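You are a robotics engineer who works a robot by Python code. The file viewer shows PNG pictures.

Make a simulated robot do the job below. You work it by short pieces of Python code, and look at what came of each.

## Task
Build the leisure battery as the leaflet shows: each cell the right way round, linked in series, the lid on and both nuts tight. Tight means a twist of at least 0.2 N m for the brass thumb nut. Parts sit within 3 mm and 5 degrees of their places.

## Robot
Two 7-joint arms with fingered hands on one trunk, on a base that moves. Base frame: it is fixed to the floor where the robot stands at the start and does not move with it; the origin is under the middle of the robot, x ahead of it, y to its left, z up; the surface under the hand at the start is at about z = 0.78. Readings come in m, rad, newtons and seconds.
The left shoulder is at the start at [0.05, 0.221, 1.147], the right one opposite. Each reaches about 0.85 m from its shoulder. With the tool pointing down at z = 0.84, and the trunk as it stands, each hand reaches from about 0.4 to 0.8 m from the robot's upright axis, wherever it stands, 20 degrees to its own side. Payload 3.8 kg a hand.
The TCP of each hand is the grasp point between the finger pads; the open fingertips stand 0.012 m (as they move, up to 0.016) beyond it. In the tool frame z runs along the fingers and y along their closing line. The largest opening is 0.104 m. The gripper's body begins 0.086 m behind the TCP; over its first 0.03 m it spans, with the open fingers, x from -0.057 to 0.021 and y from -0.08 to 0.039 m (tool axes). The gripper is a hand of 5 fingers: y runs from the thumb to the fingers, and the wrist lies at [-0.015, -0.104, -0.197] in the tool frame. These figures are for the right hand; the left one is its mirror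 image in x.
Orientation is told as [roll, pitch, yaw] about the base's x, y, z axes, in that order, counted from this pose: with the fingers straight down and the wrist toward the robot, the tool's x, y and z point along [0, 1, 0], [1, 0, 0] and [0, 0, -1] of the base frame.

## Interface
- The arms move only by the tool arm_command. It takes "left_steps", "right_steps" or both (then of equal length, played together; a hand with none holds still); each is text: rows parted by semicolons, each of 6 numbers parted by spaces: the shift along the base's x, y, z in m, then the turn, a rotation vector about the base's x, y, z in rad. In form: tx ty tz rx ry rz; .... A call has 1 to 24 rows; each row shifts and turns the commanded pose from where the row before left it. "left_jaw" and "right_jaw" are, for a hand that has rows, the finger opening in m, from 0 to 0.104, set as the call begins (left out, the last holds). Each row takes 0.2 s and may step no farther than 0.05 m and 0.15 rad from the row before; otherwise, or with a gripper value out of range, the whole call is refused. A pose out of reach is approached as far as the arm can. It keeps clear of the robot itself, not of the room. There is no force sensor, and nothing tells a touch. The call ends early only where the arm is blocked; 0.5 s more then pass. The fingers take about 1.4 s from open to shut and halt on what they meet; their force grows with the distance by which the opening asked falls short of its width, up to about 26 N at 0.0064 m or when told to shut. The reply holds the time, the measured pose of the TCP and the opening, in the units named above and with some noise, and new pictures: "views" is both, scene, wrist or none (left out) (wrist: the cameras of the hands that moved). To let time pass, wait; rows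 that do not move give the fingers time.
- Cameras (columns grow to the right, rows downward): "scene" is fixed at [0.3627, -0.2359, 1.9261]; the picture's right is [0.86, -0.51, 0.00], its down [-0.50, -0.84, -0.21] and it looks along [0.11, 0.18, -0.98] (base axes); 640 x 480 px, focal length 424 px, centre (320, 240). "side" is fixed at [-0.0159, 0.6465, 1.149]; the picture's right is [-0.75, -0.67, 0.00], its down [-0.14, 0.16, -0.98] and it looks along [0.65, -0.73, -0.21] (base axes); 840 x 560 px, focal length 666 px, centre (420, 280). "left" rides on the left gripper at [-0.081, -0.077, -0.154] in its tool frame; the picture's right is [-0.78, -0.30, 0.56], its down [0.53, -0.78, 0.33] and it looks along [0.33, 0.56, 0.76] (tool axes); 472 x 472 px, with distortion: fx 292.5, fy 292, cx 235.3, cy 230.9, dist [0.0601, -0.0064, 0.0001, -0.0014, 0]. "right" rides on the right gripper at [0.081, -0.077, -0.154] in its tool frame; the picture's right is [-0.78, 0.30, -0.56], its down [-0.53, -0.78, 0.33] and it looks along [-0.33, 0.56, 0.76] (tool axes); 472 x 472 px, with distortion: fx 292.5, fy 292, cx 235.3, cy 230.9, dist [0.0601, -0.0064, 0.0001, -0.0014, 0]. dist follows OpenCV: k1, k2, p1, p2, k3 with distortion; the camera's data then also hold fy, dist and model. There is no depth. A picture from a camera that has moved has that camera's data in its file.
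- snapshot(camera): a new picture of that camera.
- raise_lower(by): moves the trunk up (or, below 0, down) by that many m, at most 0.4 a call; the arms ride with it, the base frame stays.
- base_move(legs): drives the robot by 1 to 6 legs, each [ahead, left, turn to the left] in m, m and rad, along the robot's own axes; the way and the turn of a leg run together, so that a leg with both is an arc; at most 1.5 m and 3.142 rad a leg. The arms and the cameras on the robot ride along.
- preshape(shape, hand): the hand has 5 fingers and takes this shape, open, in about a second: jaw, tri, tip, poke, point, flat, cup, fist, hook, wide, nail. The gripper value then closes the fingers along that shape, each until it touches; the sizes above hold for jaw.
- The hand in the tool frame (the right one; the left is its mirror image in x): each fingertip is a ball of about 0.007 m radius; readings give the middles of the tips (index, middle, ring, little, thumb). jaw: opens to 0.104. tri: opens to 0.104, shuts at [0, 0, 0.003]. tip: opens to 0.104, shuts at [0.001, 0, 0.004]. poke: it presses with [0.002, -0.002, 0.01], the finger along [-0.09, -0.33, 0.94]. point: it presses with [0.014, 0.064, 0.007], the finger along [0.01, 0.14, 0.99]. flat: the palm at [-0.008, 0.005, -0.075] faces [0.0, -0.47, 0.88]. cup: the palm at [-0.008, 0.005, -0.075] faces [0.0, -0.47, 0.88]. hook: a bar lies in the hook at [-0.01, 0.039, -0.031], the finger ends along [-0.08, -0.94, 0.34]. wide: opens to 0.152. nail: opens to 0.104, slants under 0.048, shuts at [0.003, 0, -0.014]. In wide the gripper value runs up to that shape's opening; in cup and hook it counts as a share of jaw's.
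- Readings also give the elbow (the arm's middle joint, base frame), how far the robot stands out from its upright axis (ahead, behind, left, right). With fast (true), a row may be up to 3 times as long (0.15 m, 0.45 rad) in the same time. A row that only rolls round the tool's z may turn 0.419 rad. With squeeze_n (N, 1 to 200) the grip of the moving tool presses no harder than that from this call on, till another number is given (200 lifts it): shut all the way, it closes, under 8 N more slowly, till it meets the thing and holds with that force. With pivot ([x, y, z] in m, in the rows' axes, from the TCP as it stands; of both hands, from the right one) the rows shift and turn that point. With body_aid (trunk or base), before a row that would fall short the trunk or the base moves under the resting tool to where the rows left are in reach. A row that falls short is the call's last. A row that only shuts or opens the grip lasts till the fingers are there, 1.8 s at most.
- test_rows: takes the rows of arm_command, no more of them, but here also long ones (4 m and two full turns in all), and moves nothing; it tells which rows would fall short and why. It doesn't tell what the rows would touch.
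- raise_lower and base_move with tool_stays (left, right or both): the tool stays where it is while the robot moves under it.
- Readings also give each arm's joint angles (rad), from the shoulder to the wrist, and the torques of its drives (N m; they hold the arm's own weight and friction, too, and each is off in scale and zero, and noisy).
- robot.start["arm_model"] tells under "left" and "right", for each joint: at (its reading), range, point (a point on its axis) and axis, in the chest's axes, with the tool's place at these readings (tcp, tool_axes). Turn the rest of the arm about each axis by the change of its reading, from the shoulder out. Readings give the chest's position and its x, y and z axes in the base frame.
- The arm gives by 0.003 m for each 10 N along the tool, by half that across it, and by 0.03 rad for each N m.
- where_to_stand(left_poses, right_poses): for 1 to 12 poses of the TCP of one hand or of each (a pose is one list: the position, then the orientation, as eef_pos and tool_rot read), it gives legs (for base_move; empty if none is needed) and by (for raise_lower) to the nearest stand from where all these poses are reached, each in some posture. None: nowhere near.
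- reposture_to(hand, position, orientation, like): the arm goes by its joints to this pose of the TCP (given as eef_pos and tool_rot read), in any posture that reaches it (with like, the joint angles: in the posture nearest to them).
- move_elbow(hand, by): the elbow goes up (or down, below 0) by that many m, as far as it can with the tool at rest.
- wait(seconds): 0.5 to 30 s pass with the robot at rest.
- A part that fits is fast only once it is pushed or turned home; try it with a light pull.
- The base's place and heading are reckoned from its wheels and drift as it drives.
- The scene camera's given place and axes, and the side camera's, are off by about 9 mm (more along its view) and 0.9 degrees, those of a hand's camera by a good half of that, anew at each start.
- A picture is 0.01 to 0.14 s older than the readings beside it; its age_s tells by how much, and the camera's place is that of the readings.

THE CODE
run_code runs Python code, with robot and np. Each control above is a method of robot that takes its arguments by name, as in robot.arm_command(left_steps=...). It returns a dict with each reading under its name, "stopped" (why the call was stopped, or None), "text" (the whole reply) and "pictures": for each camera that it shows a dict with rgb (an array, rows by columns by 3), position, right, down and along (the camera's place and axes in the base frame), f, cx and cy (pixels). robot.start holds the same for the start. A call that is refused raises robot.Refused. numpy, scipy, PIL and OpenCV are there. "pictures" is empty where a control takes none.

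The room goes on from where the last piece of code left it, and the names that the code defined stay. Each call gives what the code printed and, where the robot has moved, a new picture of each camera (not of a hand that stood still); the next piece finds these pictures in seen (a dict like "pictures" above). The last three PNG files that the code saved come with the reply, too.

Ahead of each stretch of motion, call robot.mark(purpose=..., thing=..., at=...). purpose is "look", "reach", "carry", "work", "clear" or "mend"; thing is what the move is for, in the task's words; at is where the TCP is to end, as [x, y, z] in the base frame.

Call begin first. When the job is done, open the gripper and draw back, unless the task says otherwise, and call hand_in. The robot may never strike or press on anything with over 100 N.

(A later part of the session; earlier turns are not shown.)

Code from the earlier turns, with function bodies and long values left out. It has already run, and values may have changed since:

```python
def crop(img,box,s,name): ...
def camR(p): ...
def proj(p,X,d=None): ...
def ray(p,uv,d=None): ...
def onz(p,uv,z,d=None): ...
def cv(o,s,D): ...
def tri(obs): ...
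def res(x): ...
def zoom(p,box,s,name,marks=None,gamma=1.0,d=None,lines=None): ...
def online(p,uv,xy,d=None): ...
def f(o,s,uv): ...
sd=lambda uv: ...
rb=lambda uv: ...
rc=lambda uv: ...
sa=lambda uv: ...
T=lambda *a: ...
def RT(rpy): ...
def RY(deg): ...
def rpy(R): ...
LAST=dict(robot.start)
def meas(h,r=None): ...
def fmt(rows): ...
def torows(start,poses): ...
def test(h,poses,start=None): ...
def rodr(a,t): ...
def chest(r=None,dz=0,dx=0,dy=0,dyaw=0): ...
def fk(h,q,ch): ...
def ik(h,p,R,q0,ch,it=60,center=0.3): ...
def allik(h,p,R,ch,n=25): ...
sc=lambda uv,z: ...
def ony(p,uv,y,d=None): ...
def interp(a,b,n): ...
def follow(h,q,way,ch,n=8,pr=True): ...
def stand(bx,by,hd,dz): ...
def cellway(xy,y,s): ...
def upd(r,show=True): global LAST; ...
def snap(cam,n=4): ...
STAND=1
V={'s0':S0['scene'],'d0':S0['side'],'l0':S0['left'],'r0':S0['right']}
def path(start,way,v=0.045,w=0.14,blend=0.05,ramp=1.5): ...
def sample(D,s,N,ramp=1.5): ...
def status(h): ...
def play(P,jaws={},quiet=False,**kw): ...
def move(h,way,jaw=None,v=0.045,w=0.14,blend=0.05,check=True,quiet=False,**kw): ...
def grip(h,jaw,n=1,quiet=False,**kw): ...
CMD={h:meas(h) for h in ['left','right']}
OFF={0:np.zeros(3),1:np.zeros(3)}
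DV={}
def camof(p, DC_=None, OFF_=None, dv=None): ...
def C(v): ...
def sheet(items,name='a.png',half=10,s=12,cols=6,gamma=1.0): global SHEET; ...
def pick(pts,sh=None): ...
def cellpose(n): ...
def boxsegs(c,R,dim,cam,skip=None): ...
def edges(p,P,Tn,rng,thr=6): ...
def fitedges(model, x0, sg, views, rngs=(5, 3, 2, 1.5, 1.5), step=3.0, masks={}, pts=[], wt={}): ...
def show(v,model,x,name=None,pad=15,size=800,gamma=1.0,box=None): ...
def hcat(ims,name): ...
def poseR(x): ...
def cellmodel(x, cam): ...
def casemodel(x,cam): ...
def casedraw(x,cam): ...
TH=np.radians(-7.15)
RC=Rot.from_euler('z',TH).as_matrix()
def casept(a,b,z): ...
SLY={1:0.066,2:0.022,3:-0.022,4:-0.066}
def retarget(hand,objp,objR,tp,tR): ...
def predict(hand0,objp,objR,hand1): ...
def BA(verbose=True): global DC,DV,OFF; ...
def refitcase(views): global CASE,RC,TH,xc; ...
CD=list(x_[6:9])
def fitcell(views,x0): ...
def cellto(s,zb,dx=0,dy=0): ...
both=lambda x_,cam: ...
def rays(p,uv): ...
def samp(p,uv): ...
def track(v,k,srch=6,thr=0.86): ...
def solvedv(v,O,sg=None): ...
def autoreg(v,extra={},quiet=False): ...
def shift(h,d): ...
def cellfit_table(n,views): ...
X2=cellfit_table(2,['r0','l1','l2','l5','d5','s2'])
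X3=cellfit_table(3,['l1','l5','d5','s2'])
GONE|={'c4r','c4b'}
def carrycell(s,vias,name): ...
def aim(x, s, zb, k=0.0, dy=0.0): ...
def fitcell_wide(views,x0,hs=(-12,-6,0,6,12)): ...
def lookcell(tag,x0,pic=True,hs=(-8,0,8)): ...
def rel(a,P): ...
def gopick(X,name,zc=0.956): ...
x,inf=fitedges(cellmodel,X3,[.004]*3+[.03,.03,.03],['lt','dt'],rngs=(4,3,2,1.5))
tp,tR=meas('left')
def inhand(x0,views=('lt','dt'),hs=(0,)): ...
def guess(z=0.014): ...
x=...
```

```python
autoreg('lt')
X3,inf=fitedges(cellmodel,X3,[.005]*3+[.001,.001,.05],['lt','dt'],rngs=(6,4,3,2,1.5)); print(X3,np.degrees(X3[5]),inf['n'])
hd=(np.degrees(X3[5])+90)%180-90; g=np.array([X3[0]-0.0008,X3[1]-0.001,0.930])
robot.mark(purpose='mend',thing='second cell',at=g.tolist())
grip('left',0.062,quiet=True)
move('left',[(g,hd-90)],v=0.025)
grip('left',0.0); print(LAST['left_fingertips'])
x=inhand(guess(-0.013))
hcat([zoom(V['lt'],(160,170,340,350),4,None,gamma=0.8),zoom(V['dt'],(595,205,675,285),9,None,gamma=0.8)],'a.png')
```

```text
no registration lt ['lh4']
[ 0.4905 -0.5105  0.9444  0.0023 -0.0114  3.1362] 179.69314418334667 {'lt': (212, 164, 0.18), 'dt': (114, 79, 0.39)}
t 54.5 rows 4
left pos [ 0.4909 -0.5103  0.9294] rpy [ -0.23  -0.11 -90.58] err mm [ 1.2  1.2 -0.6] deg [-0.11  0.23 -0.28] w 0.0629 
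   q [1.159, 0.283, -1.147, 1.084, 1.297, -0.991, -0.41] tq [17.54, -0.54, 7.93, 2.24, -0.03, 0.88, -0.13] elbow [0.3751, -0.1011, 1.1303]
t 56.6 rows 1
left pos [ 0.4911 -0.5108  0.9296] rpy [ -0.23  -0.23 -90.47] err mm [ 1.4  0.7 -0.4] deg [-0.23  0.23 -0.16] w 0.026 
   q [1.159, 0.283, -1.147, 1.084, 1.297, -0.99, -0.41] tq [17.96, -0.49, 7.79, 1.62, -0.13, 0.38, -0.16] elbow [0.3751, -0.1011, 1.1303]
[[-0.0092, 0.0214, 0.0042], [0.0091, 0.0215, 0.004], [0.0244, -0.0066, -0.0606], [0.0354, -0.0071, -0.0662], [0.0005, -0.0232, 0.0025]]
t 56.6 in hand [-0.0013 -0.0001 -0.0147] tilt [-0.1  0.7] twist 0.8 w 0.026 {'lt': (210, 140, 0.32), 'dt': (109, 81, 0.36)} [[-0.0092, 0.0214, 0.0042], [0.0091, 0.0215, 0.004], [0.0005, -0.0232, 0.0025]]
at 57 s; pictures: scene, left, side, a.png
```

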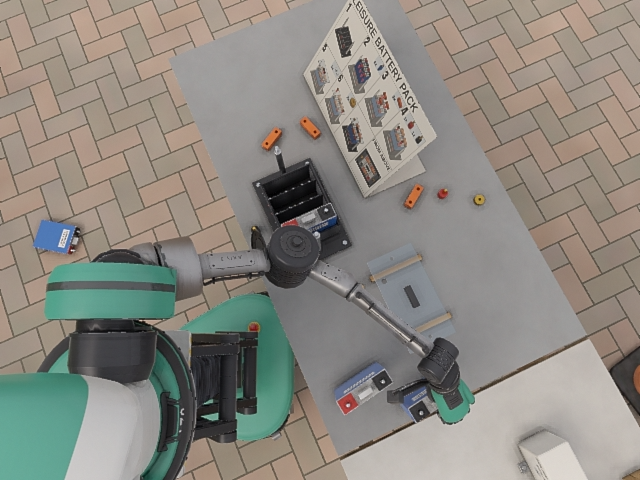

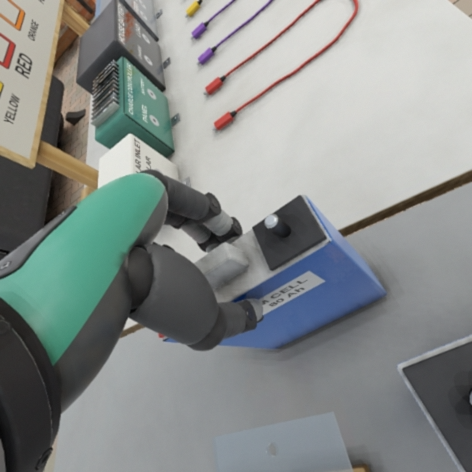

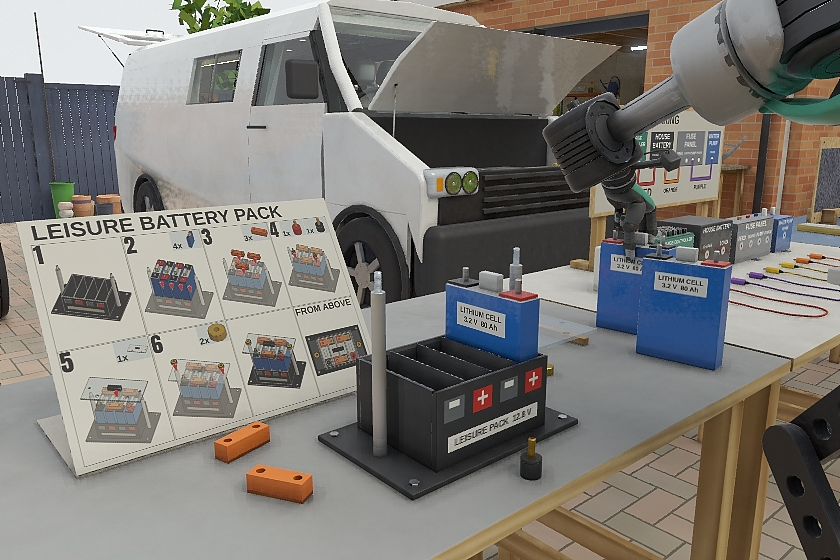

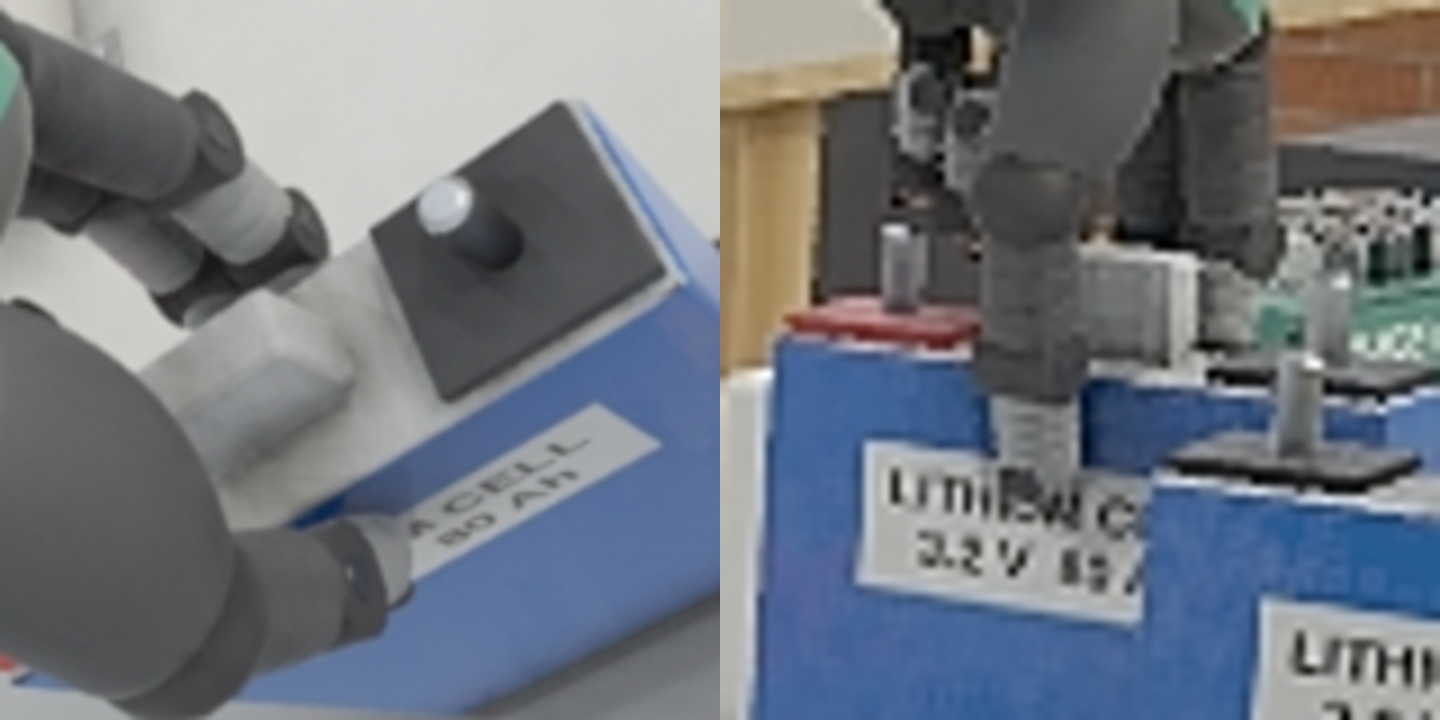

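```python
robot.mark(purpose='carry',thing='second cell',at=casept(0,SLY[3],0.975).tolist())
move('left',[shift('left',[0,0,0.022])],v=0.012,quiet=True)
x=inhand(guess(-0.013))
upd(robot.wait(seconds=1.0),False); x=inhand(x); status('left')
```

```text
t 58.6 in hand [-0.0025 -0.0006 -0.0123] tilt [-0.1 -0.2] twist 0.2 w 0.0229 {'lt': (209, 160, 0.24), 'dt': (120, 87, 0.37)} [[-0.0092, 0.0214, 0.0042], [0.0083, 0.0211, 0.0044], [0.0, -0.024, 0.0032]]
t 59.6 in hand [-0.0023 -0.0004 -0.0125] tilt [0.2 0.2] twist 0.6 w 0.0229 {'lt': (209, 159, 0.24), 'dt': (121, 85, 0.4)} [[-0.0092, 0.0214, 0.0042], [0.0085, 0.0202, 0.0053], [0.0, -0.024, 0.0032]]
left pos [ 0.4916 -0.5108  0.9543] rpy [ -0.23  -0.11 -90.47] err mm [1.9 0.7 2.3] deg [-0.11  0.23 -0.16] w 0.0229 
   q [1.185, 0.3, -1.133, 1.131, 1.293, -1.035, -0.372] tq [26.25, -1.99, 14.23, 5.46, 0.8, 2.26, -0.03] elbow [0.3805, -0.1006, 1.1414]
at 60 s; pictures: scene, left, side
```

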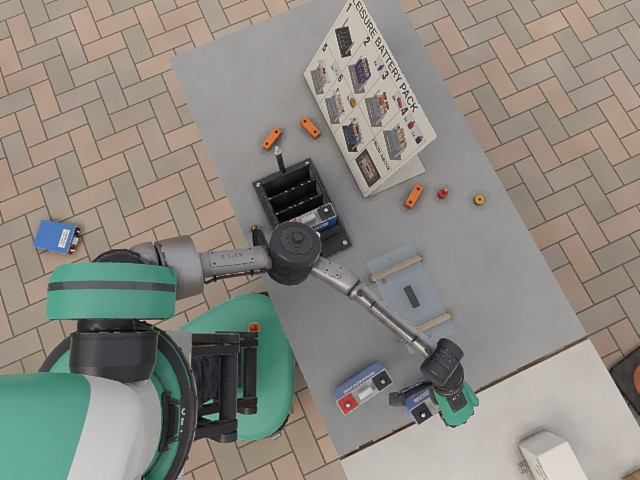

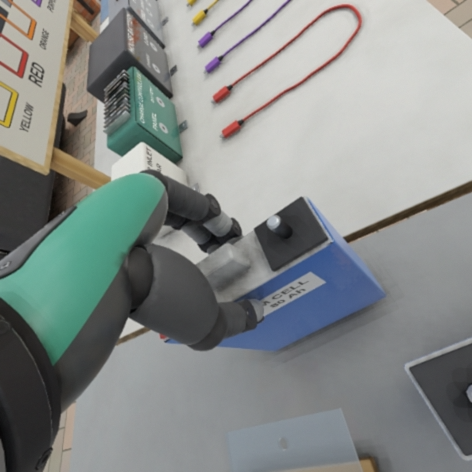

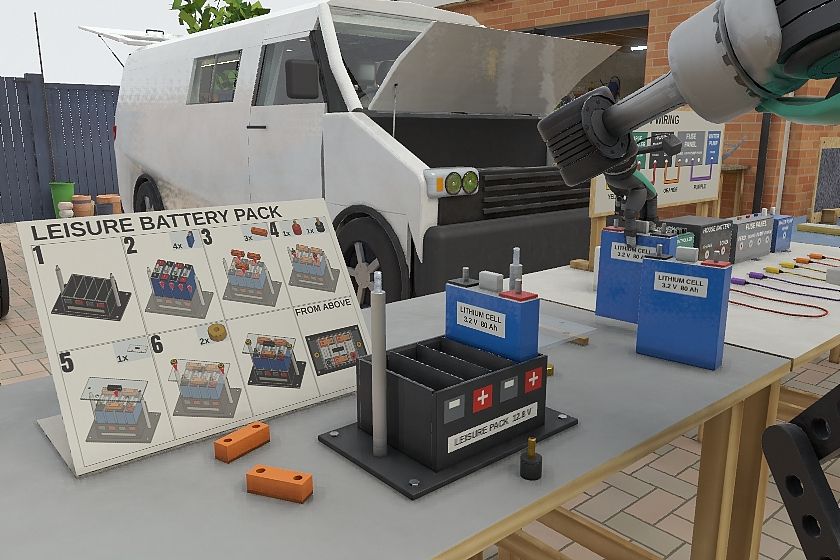

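```python
GONE|={'c3r','c3b'}
def tohover(x,s,vias):
    h0=CMD['left']; xh=x.copy(); tp,tR=aim(x,s,0.888,k=0.5,dy=0.0015)
    way=[(q,tR if y is None else y) for q,y in vias]+[((tp[0],tp[1],1.175),tR),(tp,tR)]
    move('left',way,v=0.04,blend=0.03)
    upd(robot.wait(seconds=0.5),False)
    return predict(h0,xh[:3],poseR(xh),CMD['left'])
p,R=CMD['left']
x=tohover(x,3,[((p[0]+0.005,p[1],1.15),R),((0.48,-0.25,1.175),None)])
x=lookcell('16',x,hs=(0,))
```

```text
t 64.7 rows 23
left pos [0.4675 0.0262 1.0387] rpy [ -0.29  -0.23 -97.4 ] err mm [0.3 1.7 1.6] deg [-0.19  0.31  0.12] w 0.0226 
   q [1.054, 1.986, -1.223, 1.941, 2.375, -1.15, -1.403] tq [8.36, 8.72, 13.77, -2.2, 1.93, 0.26, -0.05] elbow [0.2023, 0.2587, 1.3073]
cell top [0.4654 0.0284 1.049 ] tilt/head deg [ 0.3  -1.62 -6.79] bottom in case frame [ 0.0031 -0.0175  0.8851] {'l16': (166, 126, 0.19), 'd16': (220, 173, 0.26)}
  in hand [-0.0017 -0.0009 -0.0109] twist 0.6 w 0.0226 t 65.2
at 65 s; pictures: scene, left, side, a.png
```

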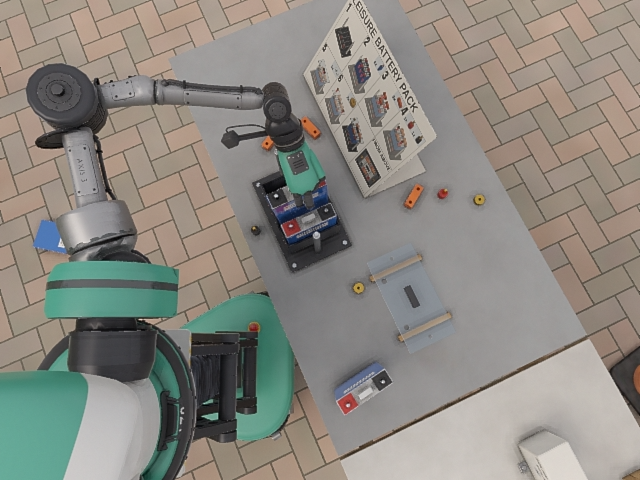

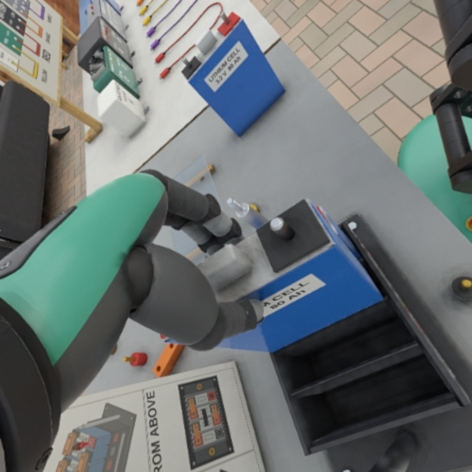

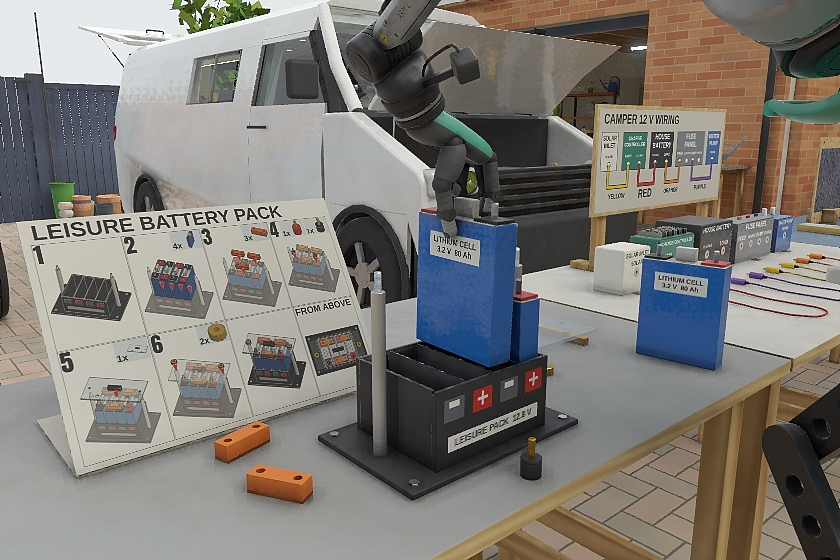

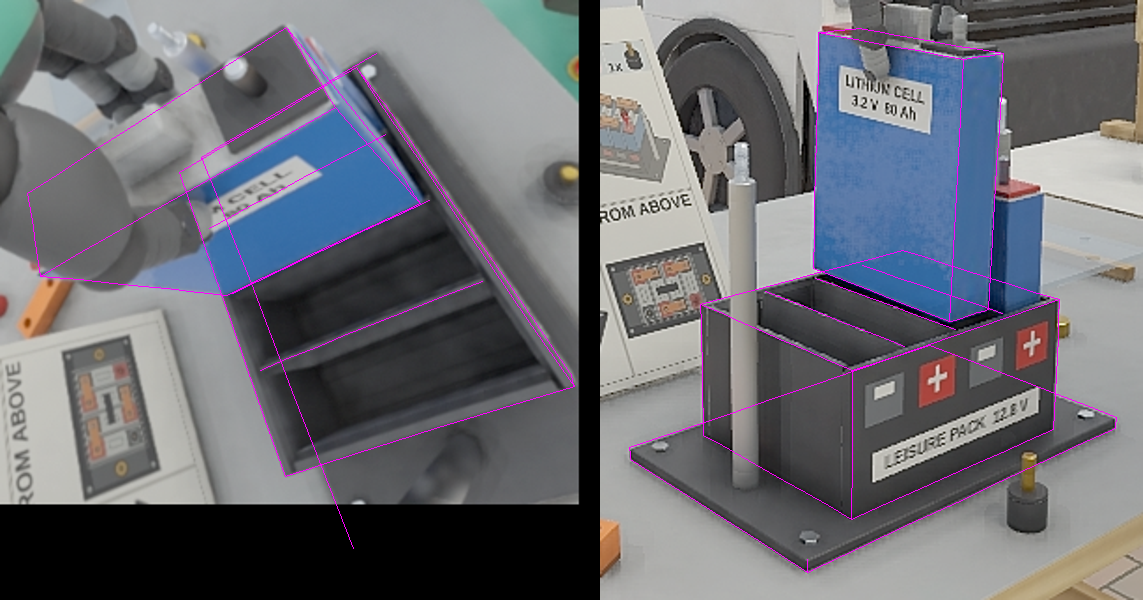

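```python
def centre(x,s,tag):
    h0=CMD['left']; xh=x.copy()
    move('left',[aim(x,s,0.885,k=0.2)],v=0.003,quiet=True); upd(robot.wait(seconds=0.5),False)
    return lookcell(tag,predict(h0,xh[:3],poseR(xh),CMD['left']),pic=False,hs=(0,))
x=centre(x,3,'17')
```

```text
cell top [0.4631 0.0245 1.0495] tilt/head deg [ 0.35 -0.92 -6.84] bottom in case frame [-0.0007 -0.0214  0.8856] {'l17': (166, 131, 0.16), 'd17': (218, 175, 0.24)}
  in hand [-0.0026 -0.001  -0.0107] twist 0.6 w 0.0226 t 66.8
at 67 s; pictures: scene, left, side
```

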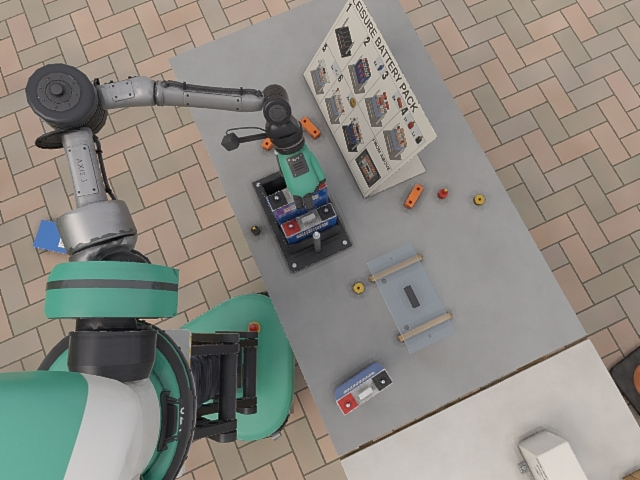

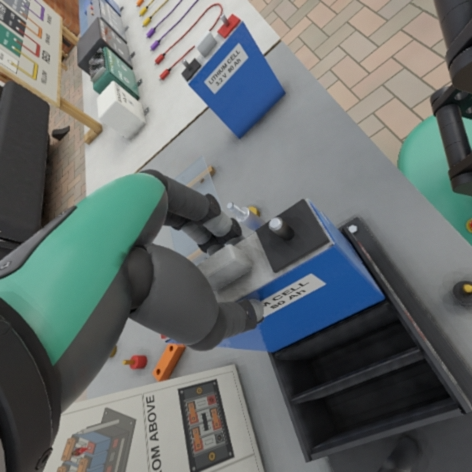

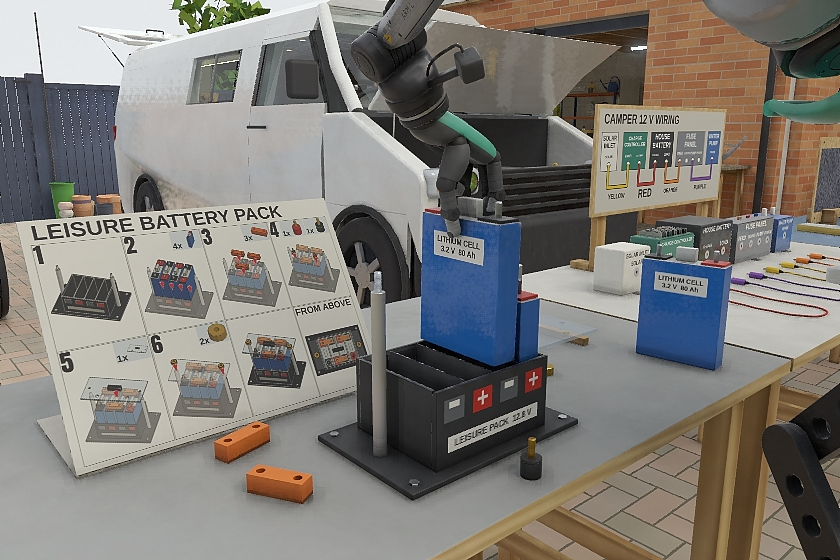

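```python
def enter(x,s,zt=0.969):
    top=RC.T@(x[:3]-casept(0,SLY[s],0)); e0=meas('left')[0]-CMD['left'][0]
    move('left',[shift('left',[0,0,-0.016])],v=0.012,quiet=True)
    e=meas('left')[0]-CMD['left'][0]-e0; print('entry err',e)
    if e[2]>0.003: status('left'); return False
    move('left',[shift('left',RC@[-top[0],-top[1],zt-CMD['left'][0][2]])],v=0.018); return True
enter(x,3)
x=lookcell('18',[*casept(0,SLY[3],meas('left')[0][2]+0.0107),0,0,TH],pic=False,hs=(0,))
hcat([zoom(V['l18'],(160,170,340,350),4,None,gamma=0.8),zoom(V['d18'],(420,230,540,350),6,None,gamma=0.8)],'a.png')
```

```text
entry err [-0.0004 -0.0011 -0.0001]
t 69.6 rows 5
left pos [0.468  0.0209 0.9754] rpy [  0.17  -0.63 -97.98] err mm [0.1 0.4 6.4] deg [-0.65 -0.08 -0.21] w 0.0228 
   q [1.014, 1.909, -1.351, 1.906, 2.363, -1.011, -1.508] tq [5.25, 6.58, 8.89, -0.89, 0.72, -0.2, -0.15] elbow [0.2247, 0.2575, 1.2999]
cell top [0.466  0.0247 0.9866] tilt/head deg [-0.78 -0.57 -7.04] bottom in case frame [ 0.0011 -0.0241  0.8227] {'l18': (171, 104, 0.47), 'd18': (157, 117, 0.23)}
  in hand [-0.0025 -0.0034 -0.0113] twist 0.9 w 0.0228 t 69.6
at 70 s; pictures: scene, left, side, a.png
```

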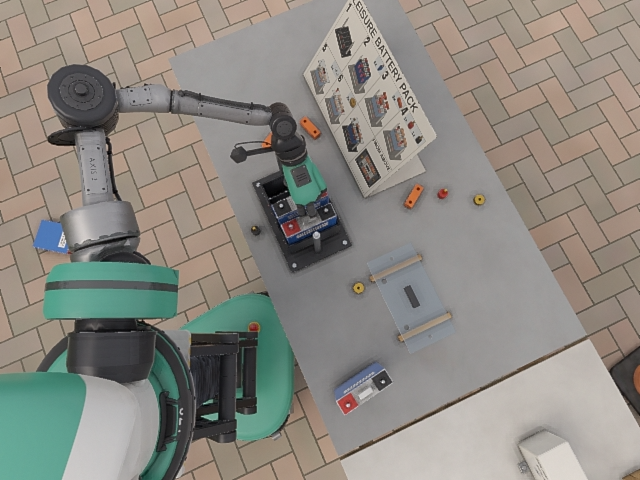

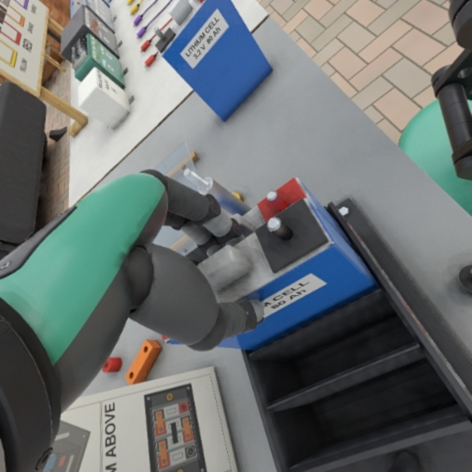

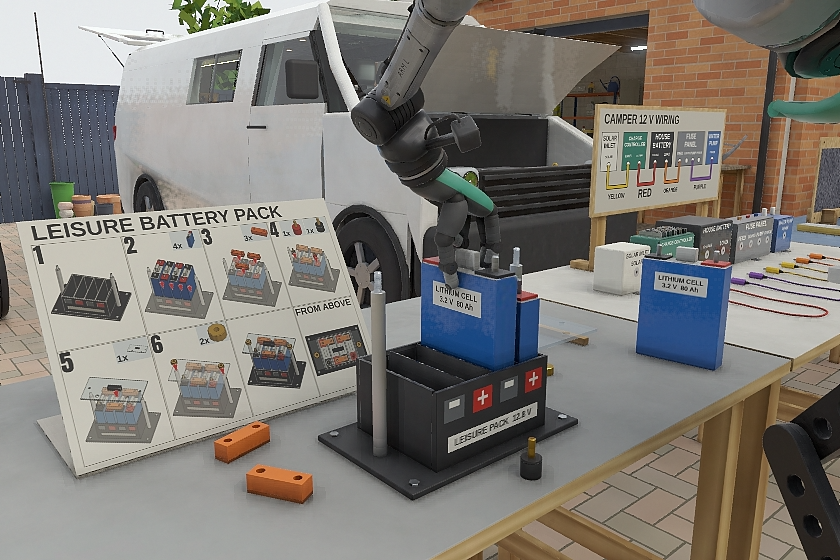

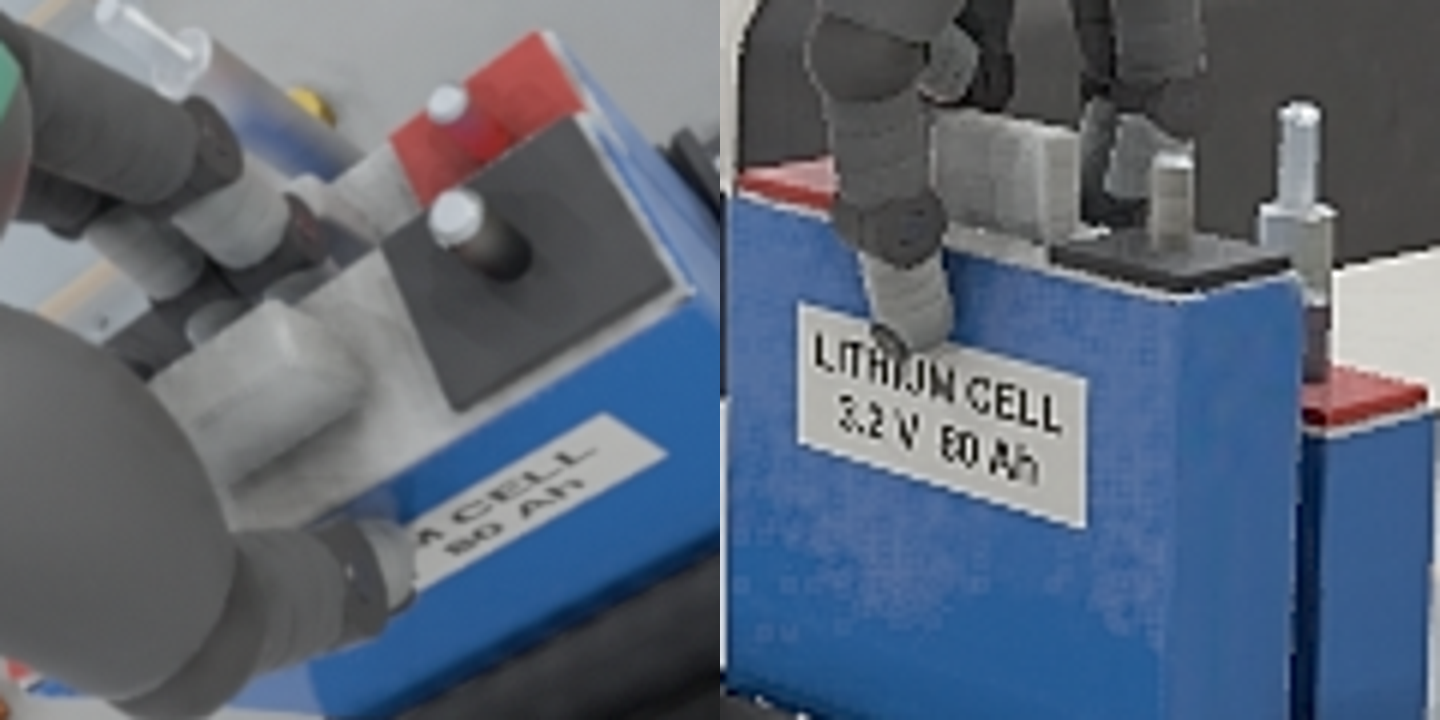

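```python
robot.mark(purpose='clear',thing='second cell',at=[0.468,0.021,1.05])
play({'left':[shift('left',[0,0,0.005])]*4},{'left':0.04},quiet=True)
V['d19']=snap('side'); V['l19']=snap('left'); autoreg('l19')
x=fitcell(['l19','d19'],[*casept(0,SLY[3],0.9543),0,0,TH])
def gobody(X,name,zc=0.929,vias=None):
    hd=(np.degrees(X[5])+90)%180-90; R=RY(hd-90); g=np.array([X[0]-0.0015,X[1]-0.001,zc])
    p,Q=CMD['left']; robot.mark(purpose='reach',thing=name,at=g.tolist())
    move('left',[((p[0],p[1],1.02),Q)],jaw=0.04,quiet=True) if False else None
    D,s,N=path(CMD['left'],[((p[0],p[1],1.05),Q),((g[0],g[1],1.05),R),(g,R)],blend=0.035); P=sample(D,s,N)
    play({'left':P[:3]},{},quiet=True); play({'left':P[3:]},{'left':0.062})
if abs(x[2]-0.9543)<0.003:
    gobody(X2,'third cell'); grip('left',0.0,quiet=True); x=inhand(guess(-0.014))
    robot.mark(purpose='carry',thing='third cell',at=casept(0,SLY[2],0.975).tolist())
    move('left',[shift('left',[0,0,0.022])],v=0.012,quiet=True); x=inhand(guess(-0.013))
```

```text
l19 reg [-0.5  0.2  0.   2.7  1.5  1.8] {'bC': 0.2, 'l3a': 0.1, 'l3b': 0.1, 'c2b': 0.1}
cell top [0.4665 0.0245 0.9542] tilt/head deg [-0.78 -0.17 -7.24] bottom in case frame [ 0.0005 -0.0242  0.7903] {'l19': (150, 106, 0.28), 'd19': (152, 86, 0.49)}
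t 75.6 rows 13
left pos [ 0.3641 -0.4168  0.9293] rpy [ -0.23   0.06 -89.04] err mm [ 1.4 -0.1  0.3] deg [ 0.05  0.23 -0.07] w 0.062 
   q [1.009, 0.681, -1.246, 1.895, 1.031, -0.997, 0.131] tq [13.11, 0.36, 9.06, 2.09, -0.38, 0.91, -0.15] elbow [0.3834, 0.0173, 1.1211]
t 77.3 in hand [ 0.0011  0.0005 -0.014 ] tilt [0.6 0.5] twist 0.8 w 0.0305 {'lt': (199, 109, 0.54), 'dt': (181, 158, 0.2)} [[-0.0087, 0.0209, 0.004], [0.0086, 0.021, 0.0035], [-0.0007, -0.0242, 0.0032]]
t 79.3 in hand [-0.0005  0.0006 -0.0116] tilt [1.1 0.9] twist -0.4 w 0.0248 {'lt': (203, 157, 0.3), 'dt': (185, 159, 0.25)} [[-0.0087, 0.0209, 0.004], [0.0082, 0.0221, 0.0035], [-0.0007, -0.0242, 0.0032]]
at 79 s; pictures: scene, left, side
```

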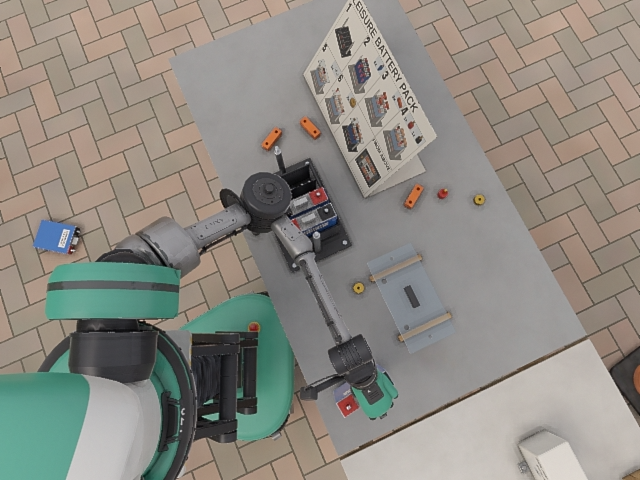

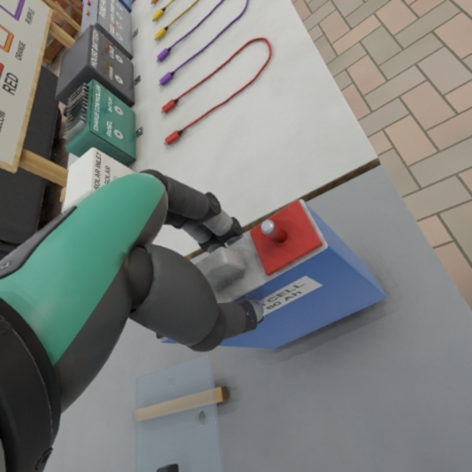

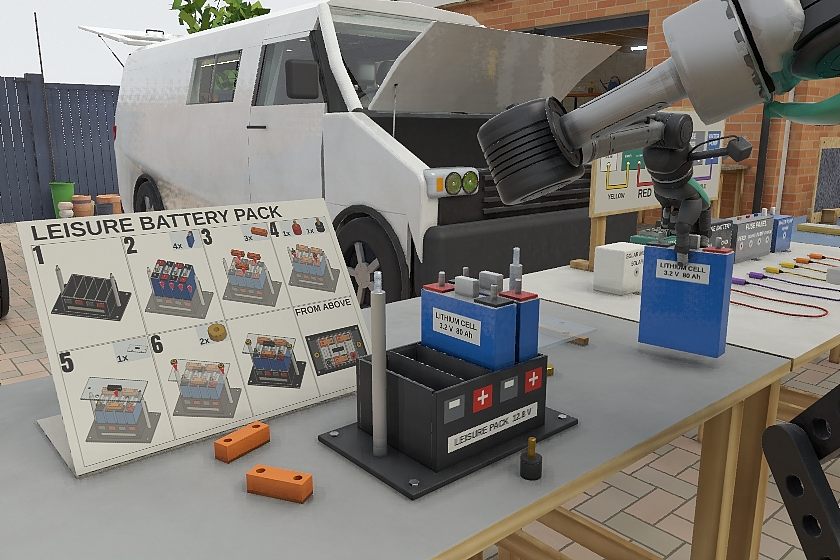

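```python
GONE|={'c2r','c2b'}
def tohover(x,s,vias,dy=-0.001):
    h0=CMD['left']; xh=x.copy(); tp,tR=aim(x,s,0.888,k=0.5,dy=dy)
    way=[(q,tR if y is None else y) for q,y in vias]+[((tp[0],tp[1],1.175),tR),(tp,tR)]
    move('left',way,v=0.04,blend=0.03)
    upd(robot.wait(seconds=0.5),False)
    return predict(h0,xh[:3],poseR(xh),CMD['left'])
p,R=CMD['left']
x=tohover(x,2,[((p[0]+0.01,p[1]+0.02,1.06),R),((0.44,-0.2,1.175),None)])
x=lookcell('20',x,hs=(0,),pic=False)
def footerr(x,s): return RC.T@(x[:3]-poseR(x)[:,2]*CD[2]-casept(0,SLY[s],0))
e=footerr(x,2)
if abs(e[0])>0.002 or abs(e[1])>0.0015 or abs(x[5]-TH)>0.012: x=centre(x,2,'21'); e=footerr(x,2)
if abs(e[0])<0.0025 and abs(e[1])<0.0017:
    enter(x,2,zt=0.974)
    x=lookcell('22',[*casept(0,SLY[2],meas('left')[0][2]+0.0107),0,0,TH],pic=False,hs=(0,))
```

```text
t 83.6 rows 20
left pos [0.4724 0.0688 1.0374] rpy [ -0.11  -0.06 -96.43] err mm [-0.   2.7 -0.5] deg [-0.04  0.12  0.1 ] w 0.0244 
   q [1.168, 2.014, -1.333, 1.857, 2.365, -1.23, -1.48] tq [7.02, 7.12, 14.45, -2.6, 1.91, 0.07, -0.04] elbow [0.1903, 0.2679, 1.301]
no registration l20 ['bC']
cell top [0.4734 0.07   1.0499] tilt/head deg [ 0.44  0.3  -7.53] bottom in case frame [0.0005 0.0253 0.886 ] {'l20': (213, 191, 0.19), 'd20': (194, 79, 0.69)}
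  in hand [ 0.0007 -0.0014 -0.012 ] twist -1.1 w 0.0244 t 84.1
cell top [0.473  0.0683 1.0491] tilt/head deg [ 0.38  1.19 -6.88] bottom in case frame [-0.0023  0.0234  0.8852] {'l21': (219, 198, 0.23), 'd21': (218, 126, 0.48)}
  in hand [-0.0006 -0.002  -0.0121] twist -1.1 w 0.0244 t 85.4
entry err [-0.0005 -0.0012  0.0034]
left pos [0.4728 0.0651 1.0244] rpy [ -0.11  -0.06 -95.91] err mm [1.3 1.9 3.5] deg [-0.05  0.12  0.12] w 0.0244 
   q [1.159, 2.004, -1.363, 1.862, 2.363, -1.189, -1.487] tq [7.63, 6.5, 14.4, -2.03, 1.8, 0.0, -0.01] elbow [0.1932, 0.2677, 1.3016]
no registration l22 ['bC']
cell top [0.4726 0.0733 1.0391] tilt/head deg [-3.41  0.39 -7.19] bottom in case frame [-0.001   0.0174  0.8754] {'l22': (173, 128, 0.25), 'd22': (177, 64, 0.8)}
  in hand [-0.001  -0.0081 -0.0147] twist -1.3 w 0.0244 t 87.0
at 87 s; pictures: scene, left, side
```

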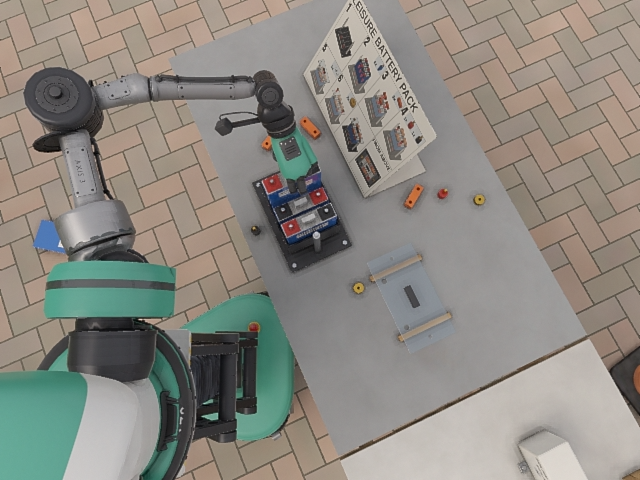

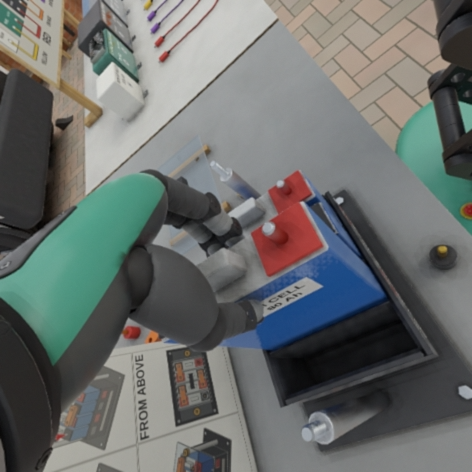

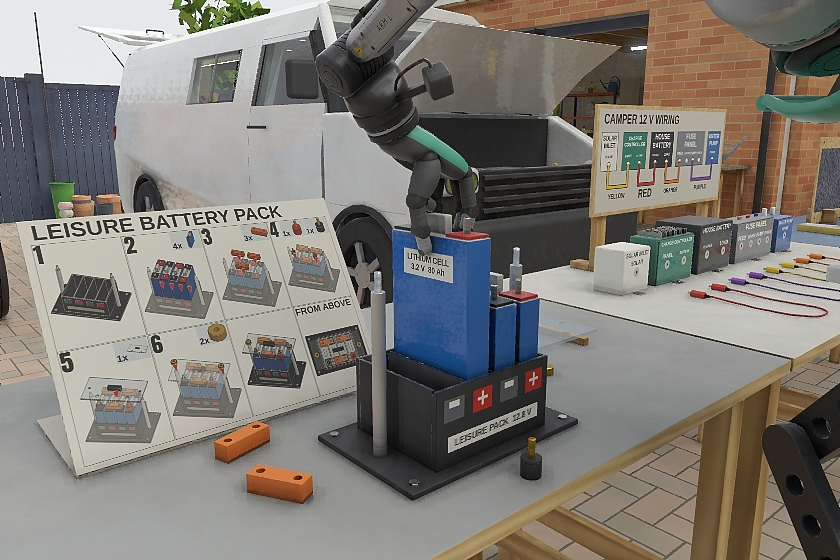

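```python
move('left',[shift('left',[0,-0.0005,0.974-CMD['left'][0][2]])],v=0.018)
if abs(meas('left')[0][2]-0.974)<0.007:
    robot.mark(purpose='clear',thing='third cell',at=[0.472,0.064,1.05])
    play({'left':[shift('left',[0,0,0.002])]*4},{'left':0.04},quiet=True)
    V['d23']=snap('side'); V['l23']=snap('left'); autoreg('l23')
    x=fitcell(['l23','d23'],[*casept(0,SLY[2],0.9543),0,0,TH])
def flatcell(x,cam):
    # x: centre x,y,z of the lying cell, heading of its bottom->top axis
    a=np.array([np.cos(x[3]),np.sin(x[3]),0]); R=np.array([np.cross([0,0,1],a),[0,0,1],a]).T
    return boxsegs(x[:3],R,CD,cam)
xf,inf=fitedges(flatcell,[-0.478,0.735,0.018,np.radians(-40)],[.02,.02,.002,.1],['s15'],rngs=(4,3,2,1.5),step=1.5); print(xf,np.degrees(xf[3]),inf)
show('s15',flatcell,xf,'a.png',size=600)
```

```text
t 88.4 rows 5
left pos [0.4735 0.0636 0.9763] rpy [ -0.06  -0.17 -95.8 ] err mm [2.  0.9 2.3] deg [-0.17  0.07  0.24] w 0.0244 
   q [1.133, 1.955, -1.466, 1.836, 2.363, -1.084, -1.564] tq [7.24, 6.61, 12.99, -1.48, 1.74, -0.06, -0.03] elbow [0.209, 0.262, 1.2947]
no registration l23 ['bC']
cell top [0.4712 0.0685 0.9548] tilt/head deg [-0.94 -0.77 -7.05] bottom in case frame [0.0015 0.0196 0.7909] {'l23': (148, 111, 0.3), 'd23': (142, 99, 0.43)}
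[-0.4701  0.7258  0.0388 -0.7435] -42.59670880741929 {'n': {'s15': (128, 107, 0.21)}, 'sd': array([0.0039, 0.0043, 0.0083, 0.0068])}
at 90 s; pictures: scene, left, side, a.png
```

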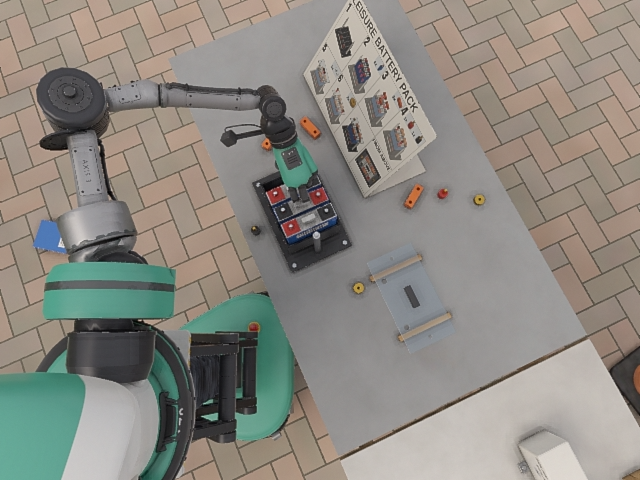

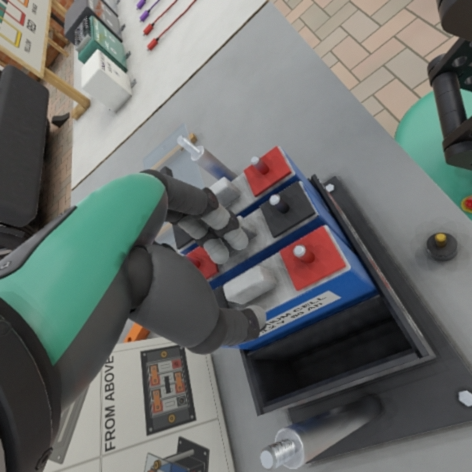

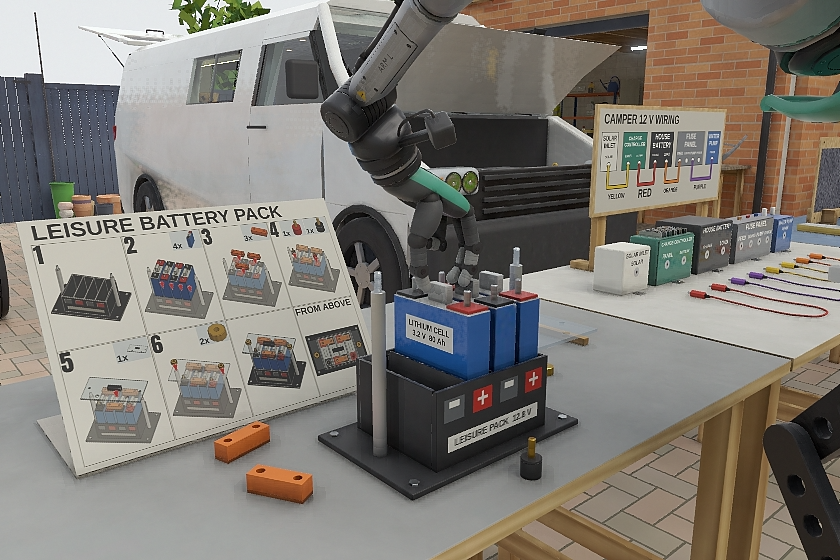

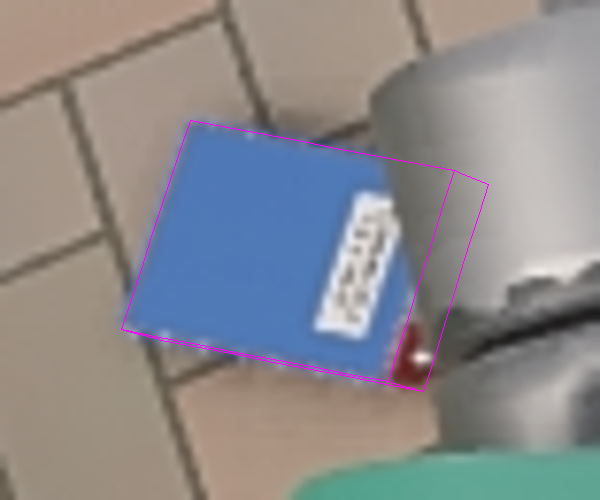

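```python
def drive(X,Y,H,**kw):
    x,y,h=LAST['robot x, y, heading']; d=(np.radians(H)-h+np.pi)%(2*np.pi)-np.pi; a=h+d/2
    v=np.array([[np.cos(a),np.sin(a)],[-np.sin(a),np.cos(a)]])@[X-x,Y-y]/np.sinc(d/2/np.pi)
    r=upd(robot.base_move(legs=[[float(v[0]),float(v[1]),float(d)]],**kw)); print(r['robot x, y, heading'],r['stands out']); newstand(); return r
def newstand():
    global STAND
    STAND+=1; OFF[STAND]=OFF[STAND-1].copy()
    for h in CMD: CMD[h]=meas(h)
robot.mark(purpose='clear',thing='third cell',at=[0.44,0.08,1.10])
p,R=CMD['left']; move('left',[((p[0],p[1],1.04),R),((0.43,0.06,1.10),-70)],quiet=True)
robot.mark(purpose='mend',thing='fallen cell',at=[-0.521,0.687,0.06])
drive(-0.585,0.288,48)
status('left'); status('right')
V['s24']=snap('scene')
```

```text
t 98.0 stopped: None
[-0.5732, 0.2697, 0.878] [0.56, 0.372, 0.581, 0.553]
left pos [-0.7613  0.742   1.1026] rpy [-0.06 -0.17 11.97] err mm [0. 0. 0.] deg [0. 0. 0.] w 0.0395 
   q [1.175, 2.356, -1.227, 2.176, 2.389, -1.014, -1.026] tq [0.14, 3.82, 8.11, -2.61, 0.21, 0.51, -0.13] elbow [-1.0077, 0.4443, 1.3431]
right pos [0.0011 0.4228 1.2787] rpy [ 0.11  0.   50.71] err mm [0. 0. 0.] deg [0. 0. 0.] w 0.1035 
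   q [1.449, 1.131, -0.674, 1.756, -1.859, 1.751, -2.691] tq [12.82, 3.21, 7.72, 0.81, -0.19, -0.83, 0.13] elbow [-0.1, 0.0943, 1.2507]
at 98 s; pictures: scene, right, left, side
```

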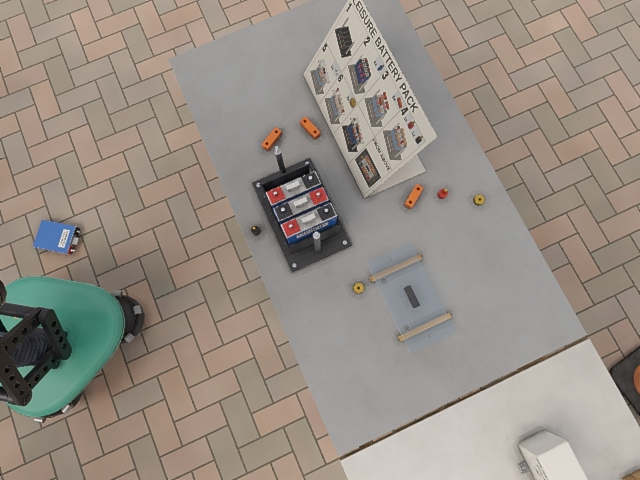

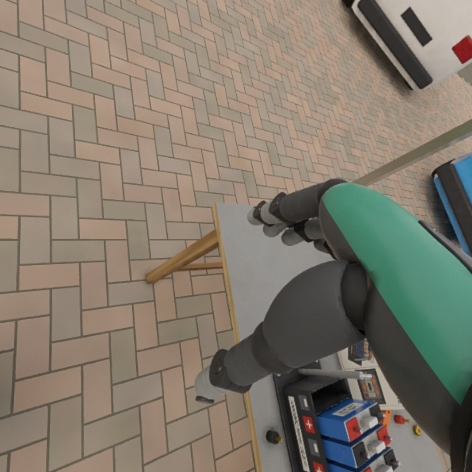

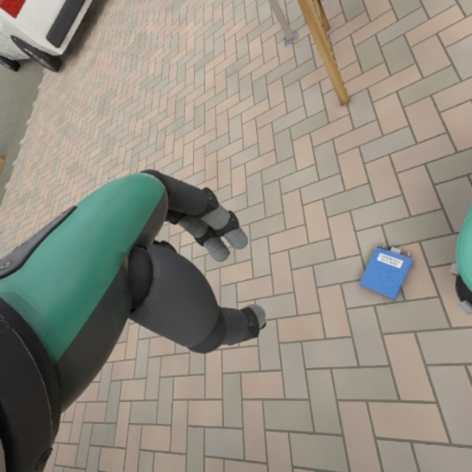

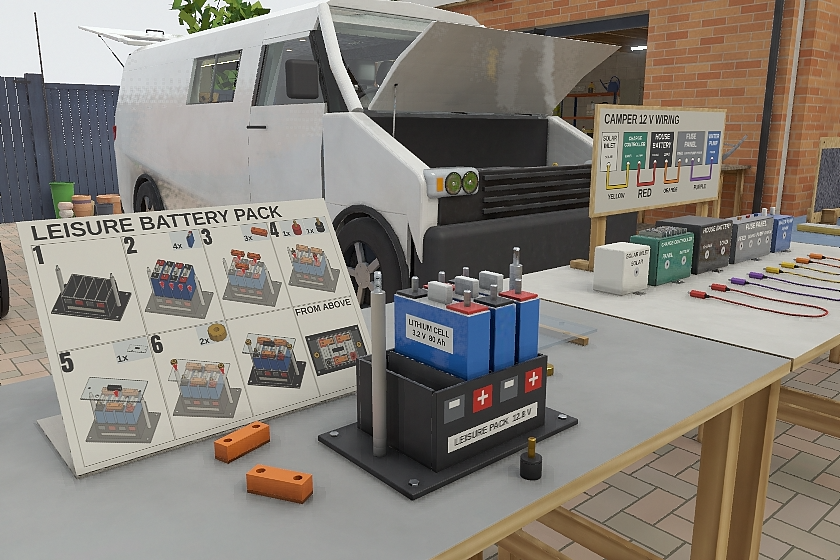

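```python
V['d24']=snap('side'); V['l24']=snap('left'); V['r24']=snap('right')
print(LAST['trunk travel left (down, up)'])
r=upd(robot.raise_lower(by=LAST['trunk travel left (down, up)'][0])); print(r['text'])
r=upd(robot.preshape(shape='flat',hand='left')); print(r['left_fingertips'])
for h in CMD: CMD[h]=meas(h)
```

```text
[-0.326, 0.13]
t 102.7 stopped: None
time: 102.7
left_eef_pos: [-0.7622, 0.7437, 0.7773]
left_tool_rot: [0.001, -0.003, 0.211]
left_width: 0.0395
left_shape: tri
left_fingertips: [[-0.0093, 0.0268, 0.0041], [0.0084, 0.0271, 0.0043], [0.0243, -0.0069, -0.0552], [0.0358, -0.0082, -0.0616], [0.0003, -0.0283, 0.0033]]
left_joint angles: [2.606, 2.56, -1.293, 2.255, 2.147, -1.838, -0.764]
left_joint torques: [-3.55, -4.13, 6.63, -0.85, 0.35, 0.68, -0.1]
left_elbow: [-0.9177, 0.4869, 0.7679]
right_eef_pos: [-0.0004, 0.4205, 0.9543]
right_tool_rot: [0.006, -0.002, 0.884]
right_width: 0.1038
right_shape: jaw
right_fingertips: [[0.0064, 0.0579, 0.0035], [-0.0114, 0.0591, 0.0035], [-0.0279, 0.0588, 0.0001], [-0.0425, 0.0571, -0.019], [0.0003, -0.0587, 0.002]]
right_joint angles: [1.943, 1.283, -0.379, 1.991, -1.604, 2.012, -2.566]
right_joint torques: [8.22, 3.39, 4.98, -0.76, -0.35, -0.87, 0.08]
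right_elbow: [-0.0311, 0.147, 0.879]
trunk travel left (down, up): [0.0, 0.456]
robot x, y, heading: [-0.5732, 0.2697, 0.878]
stands out: [0.558, 0.372, 0.577, 0.572]
chest position: [-0.5003, 0.3605, 0.8891]
chest axes: [[0.543, 0.6635, -0.5147], [-0.7739, 0.6333, -0.0001], [0.326, 0.3984, 0.8573]]
t 103.6 stopped: None
[[-0.0111, 0.0934, -0.0221], [0.0115, 0.1032, -0.0167], [0.0338, 0.0903, -0.0164], [0.0536, 0.0703, -0.0307], [-0.0456, 0.0557, -0.0467]]
at 104 s; pictures: scene, right, left, side
```

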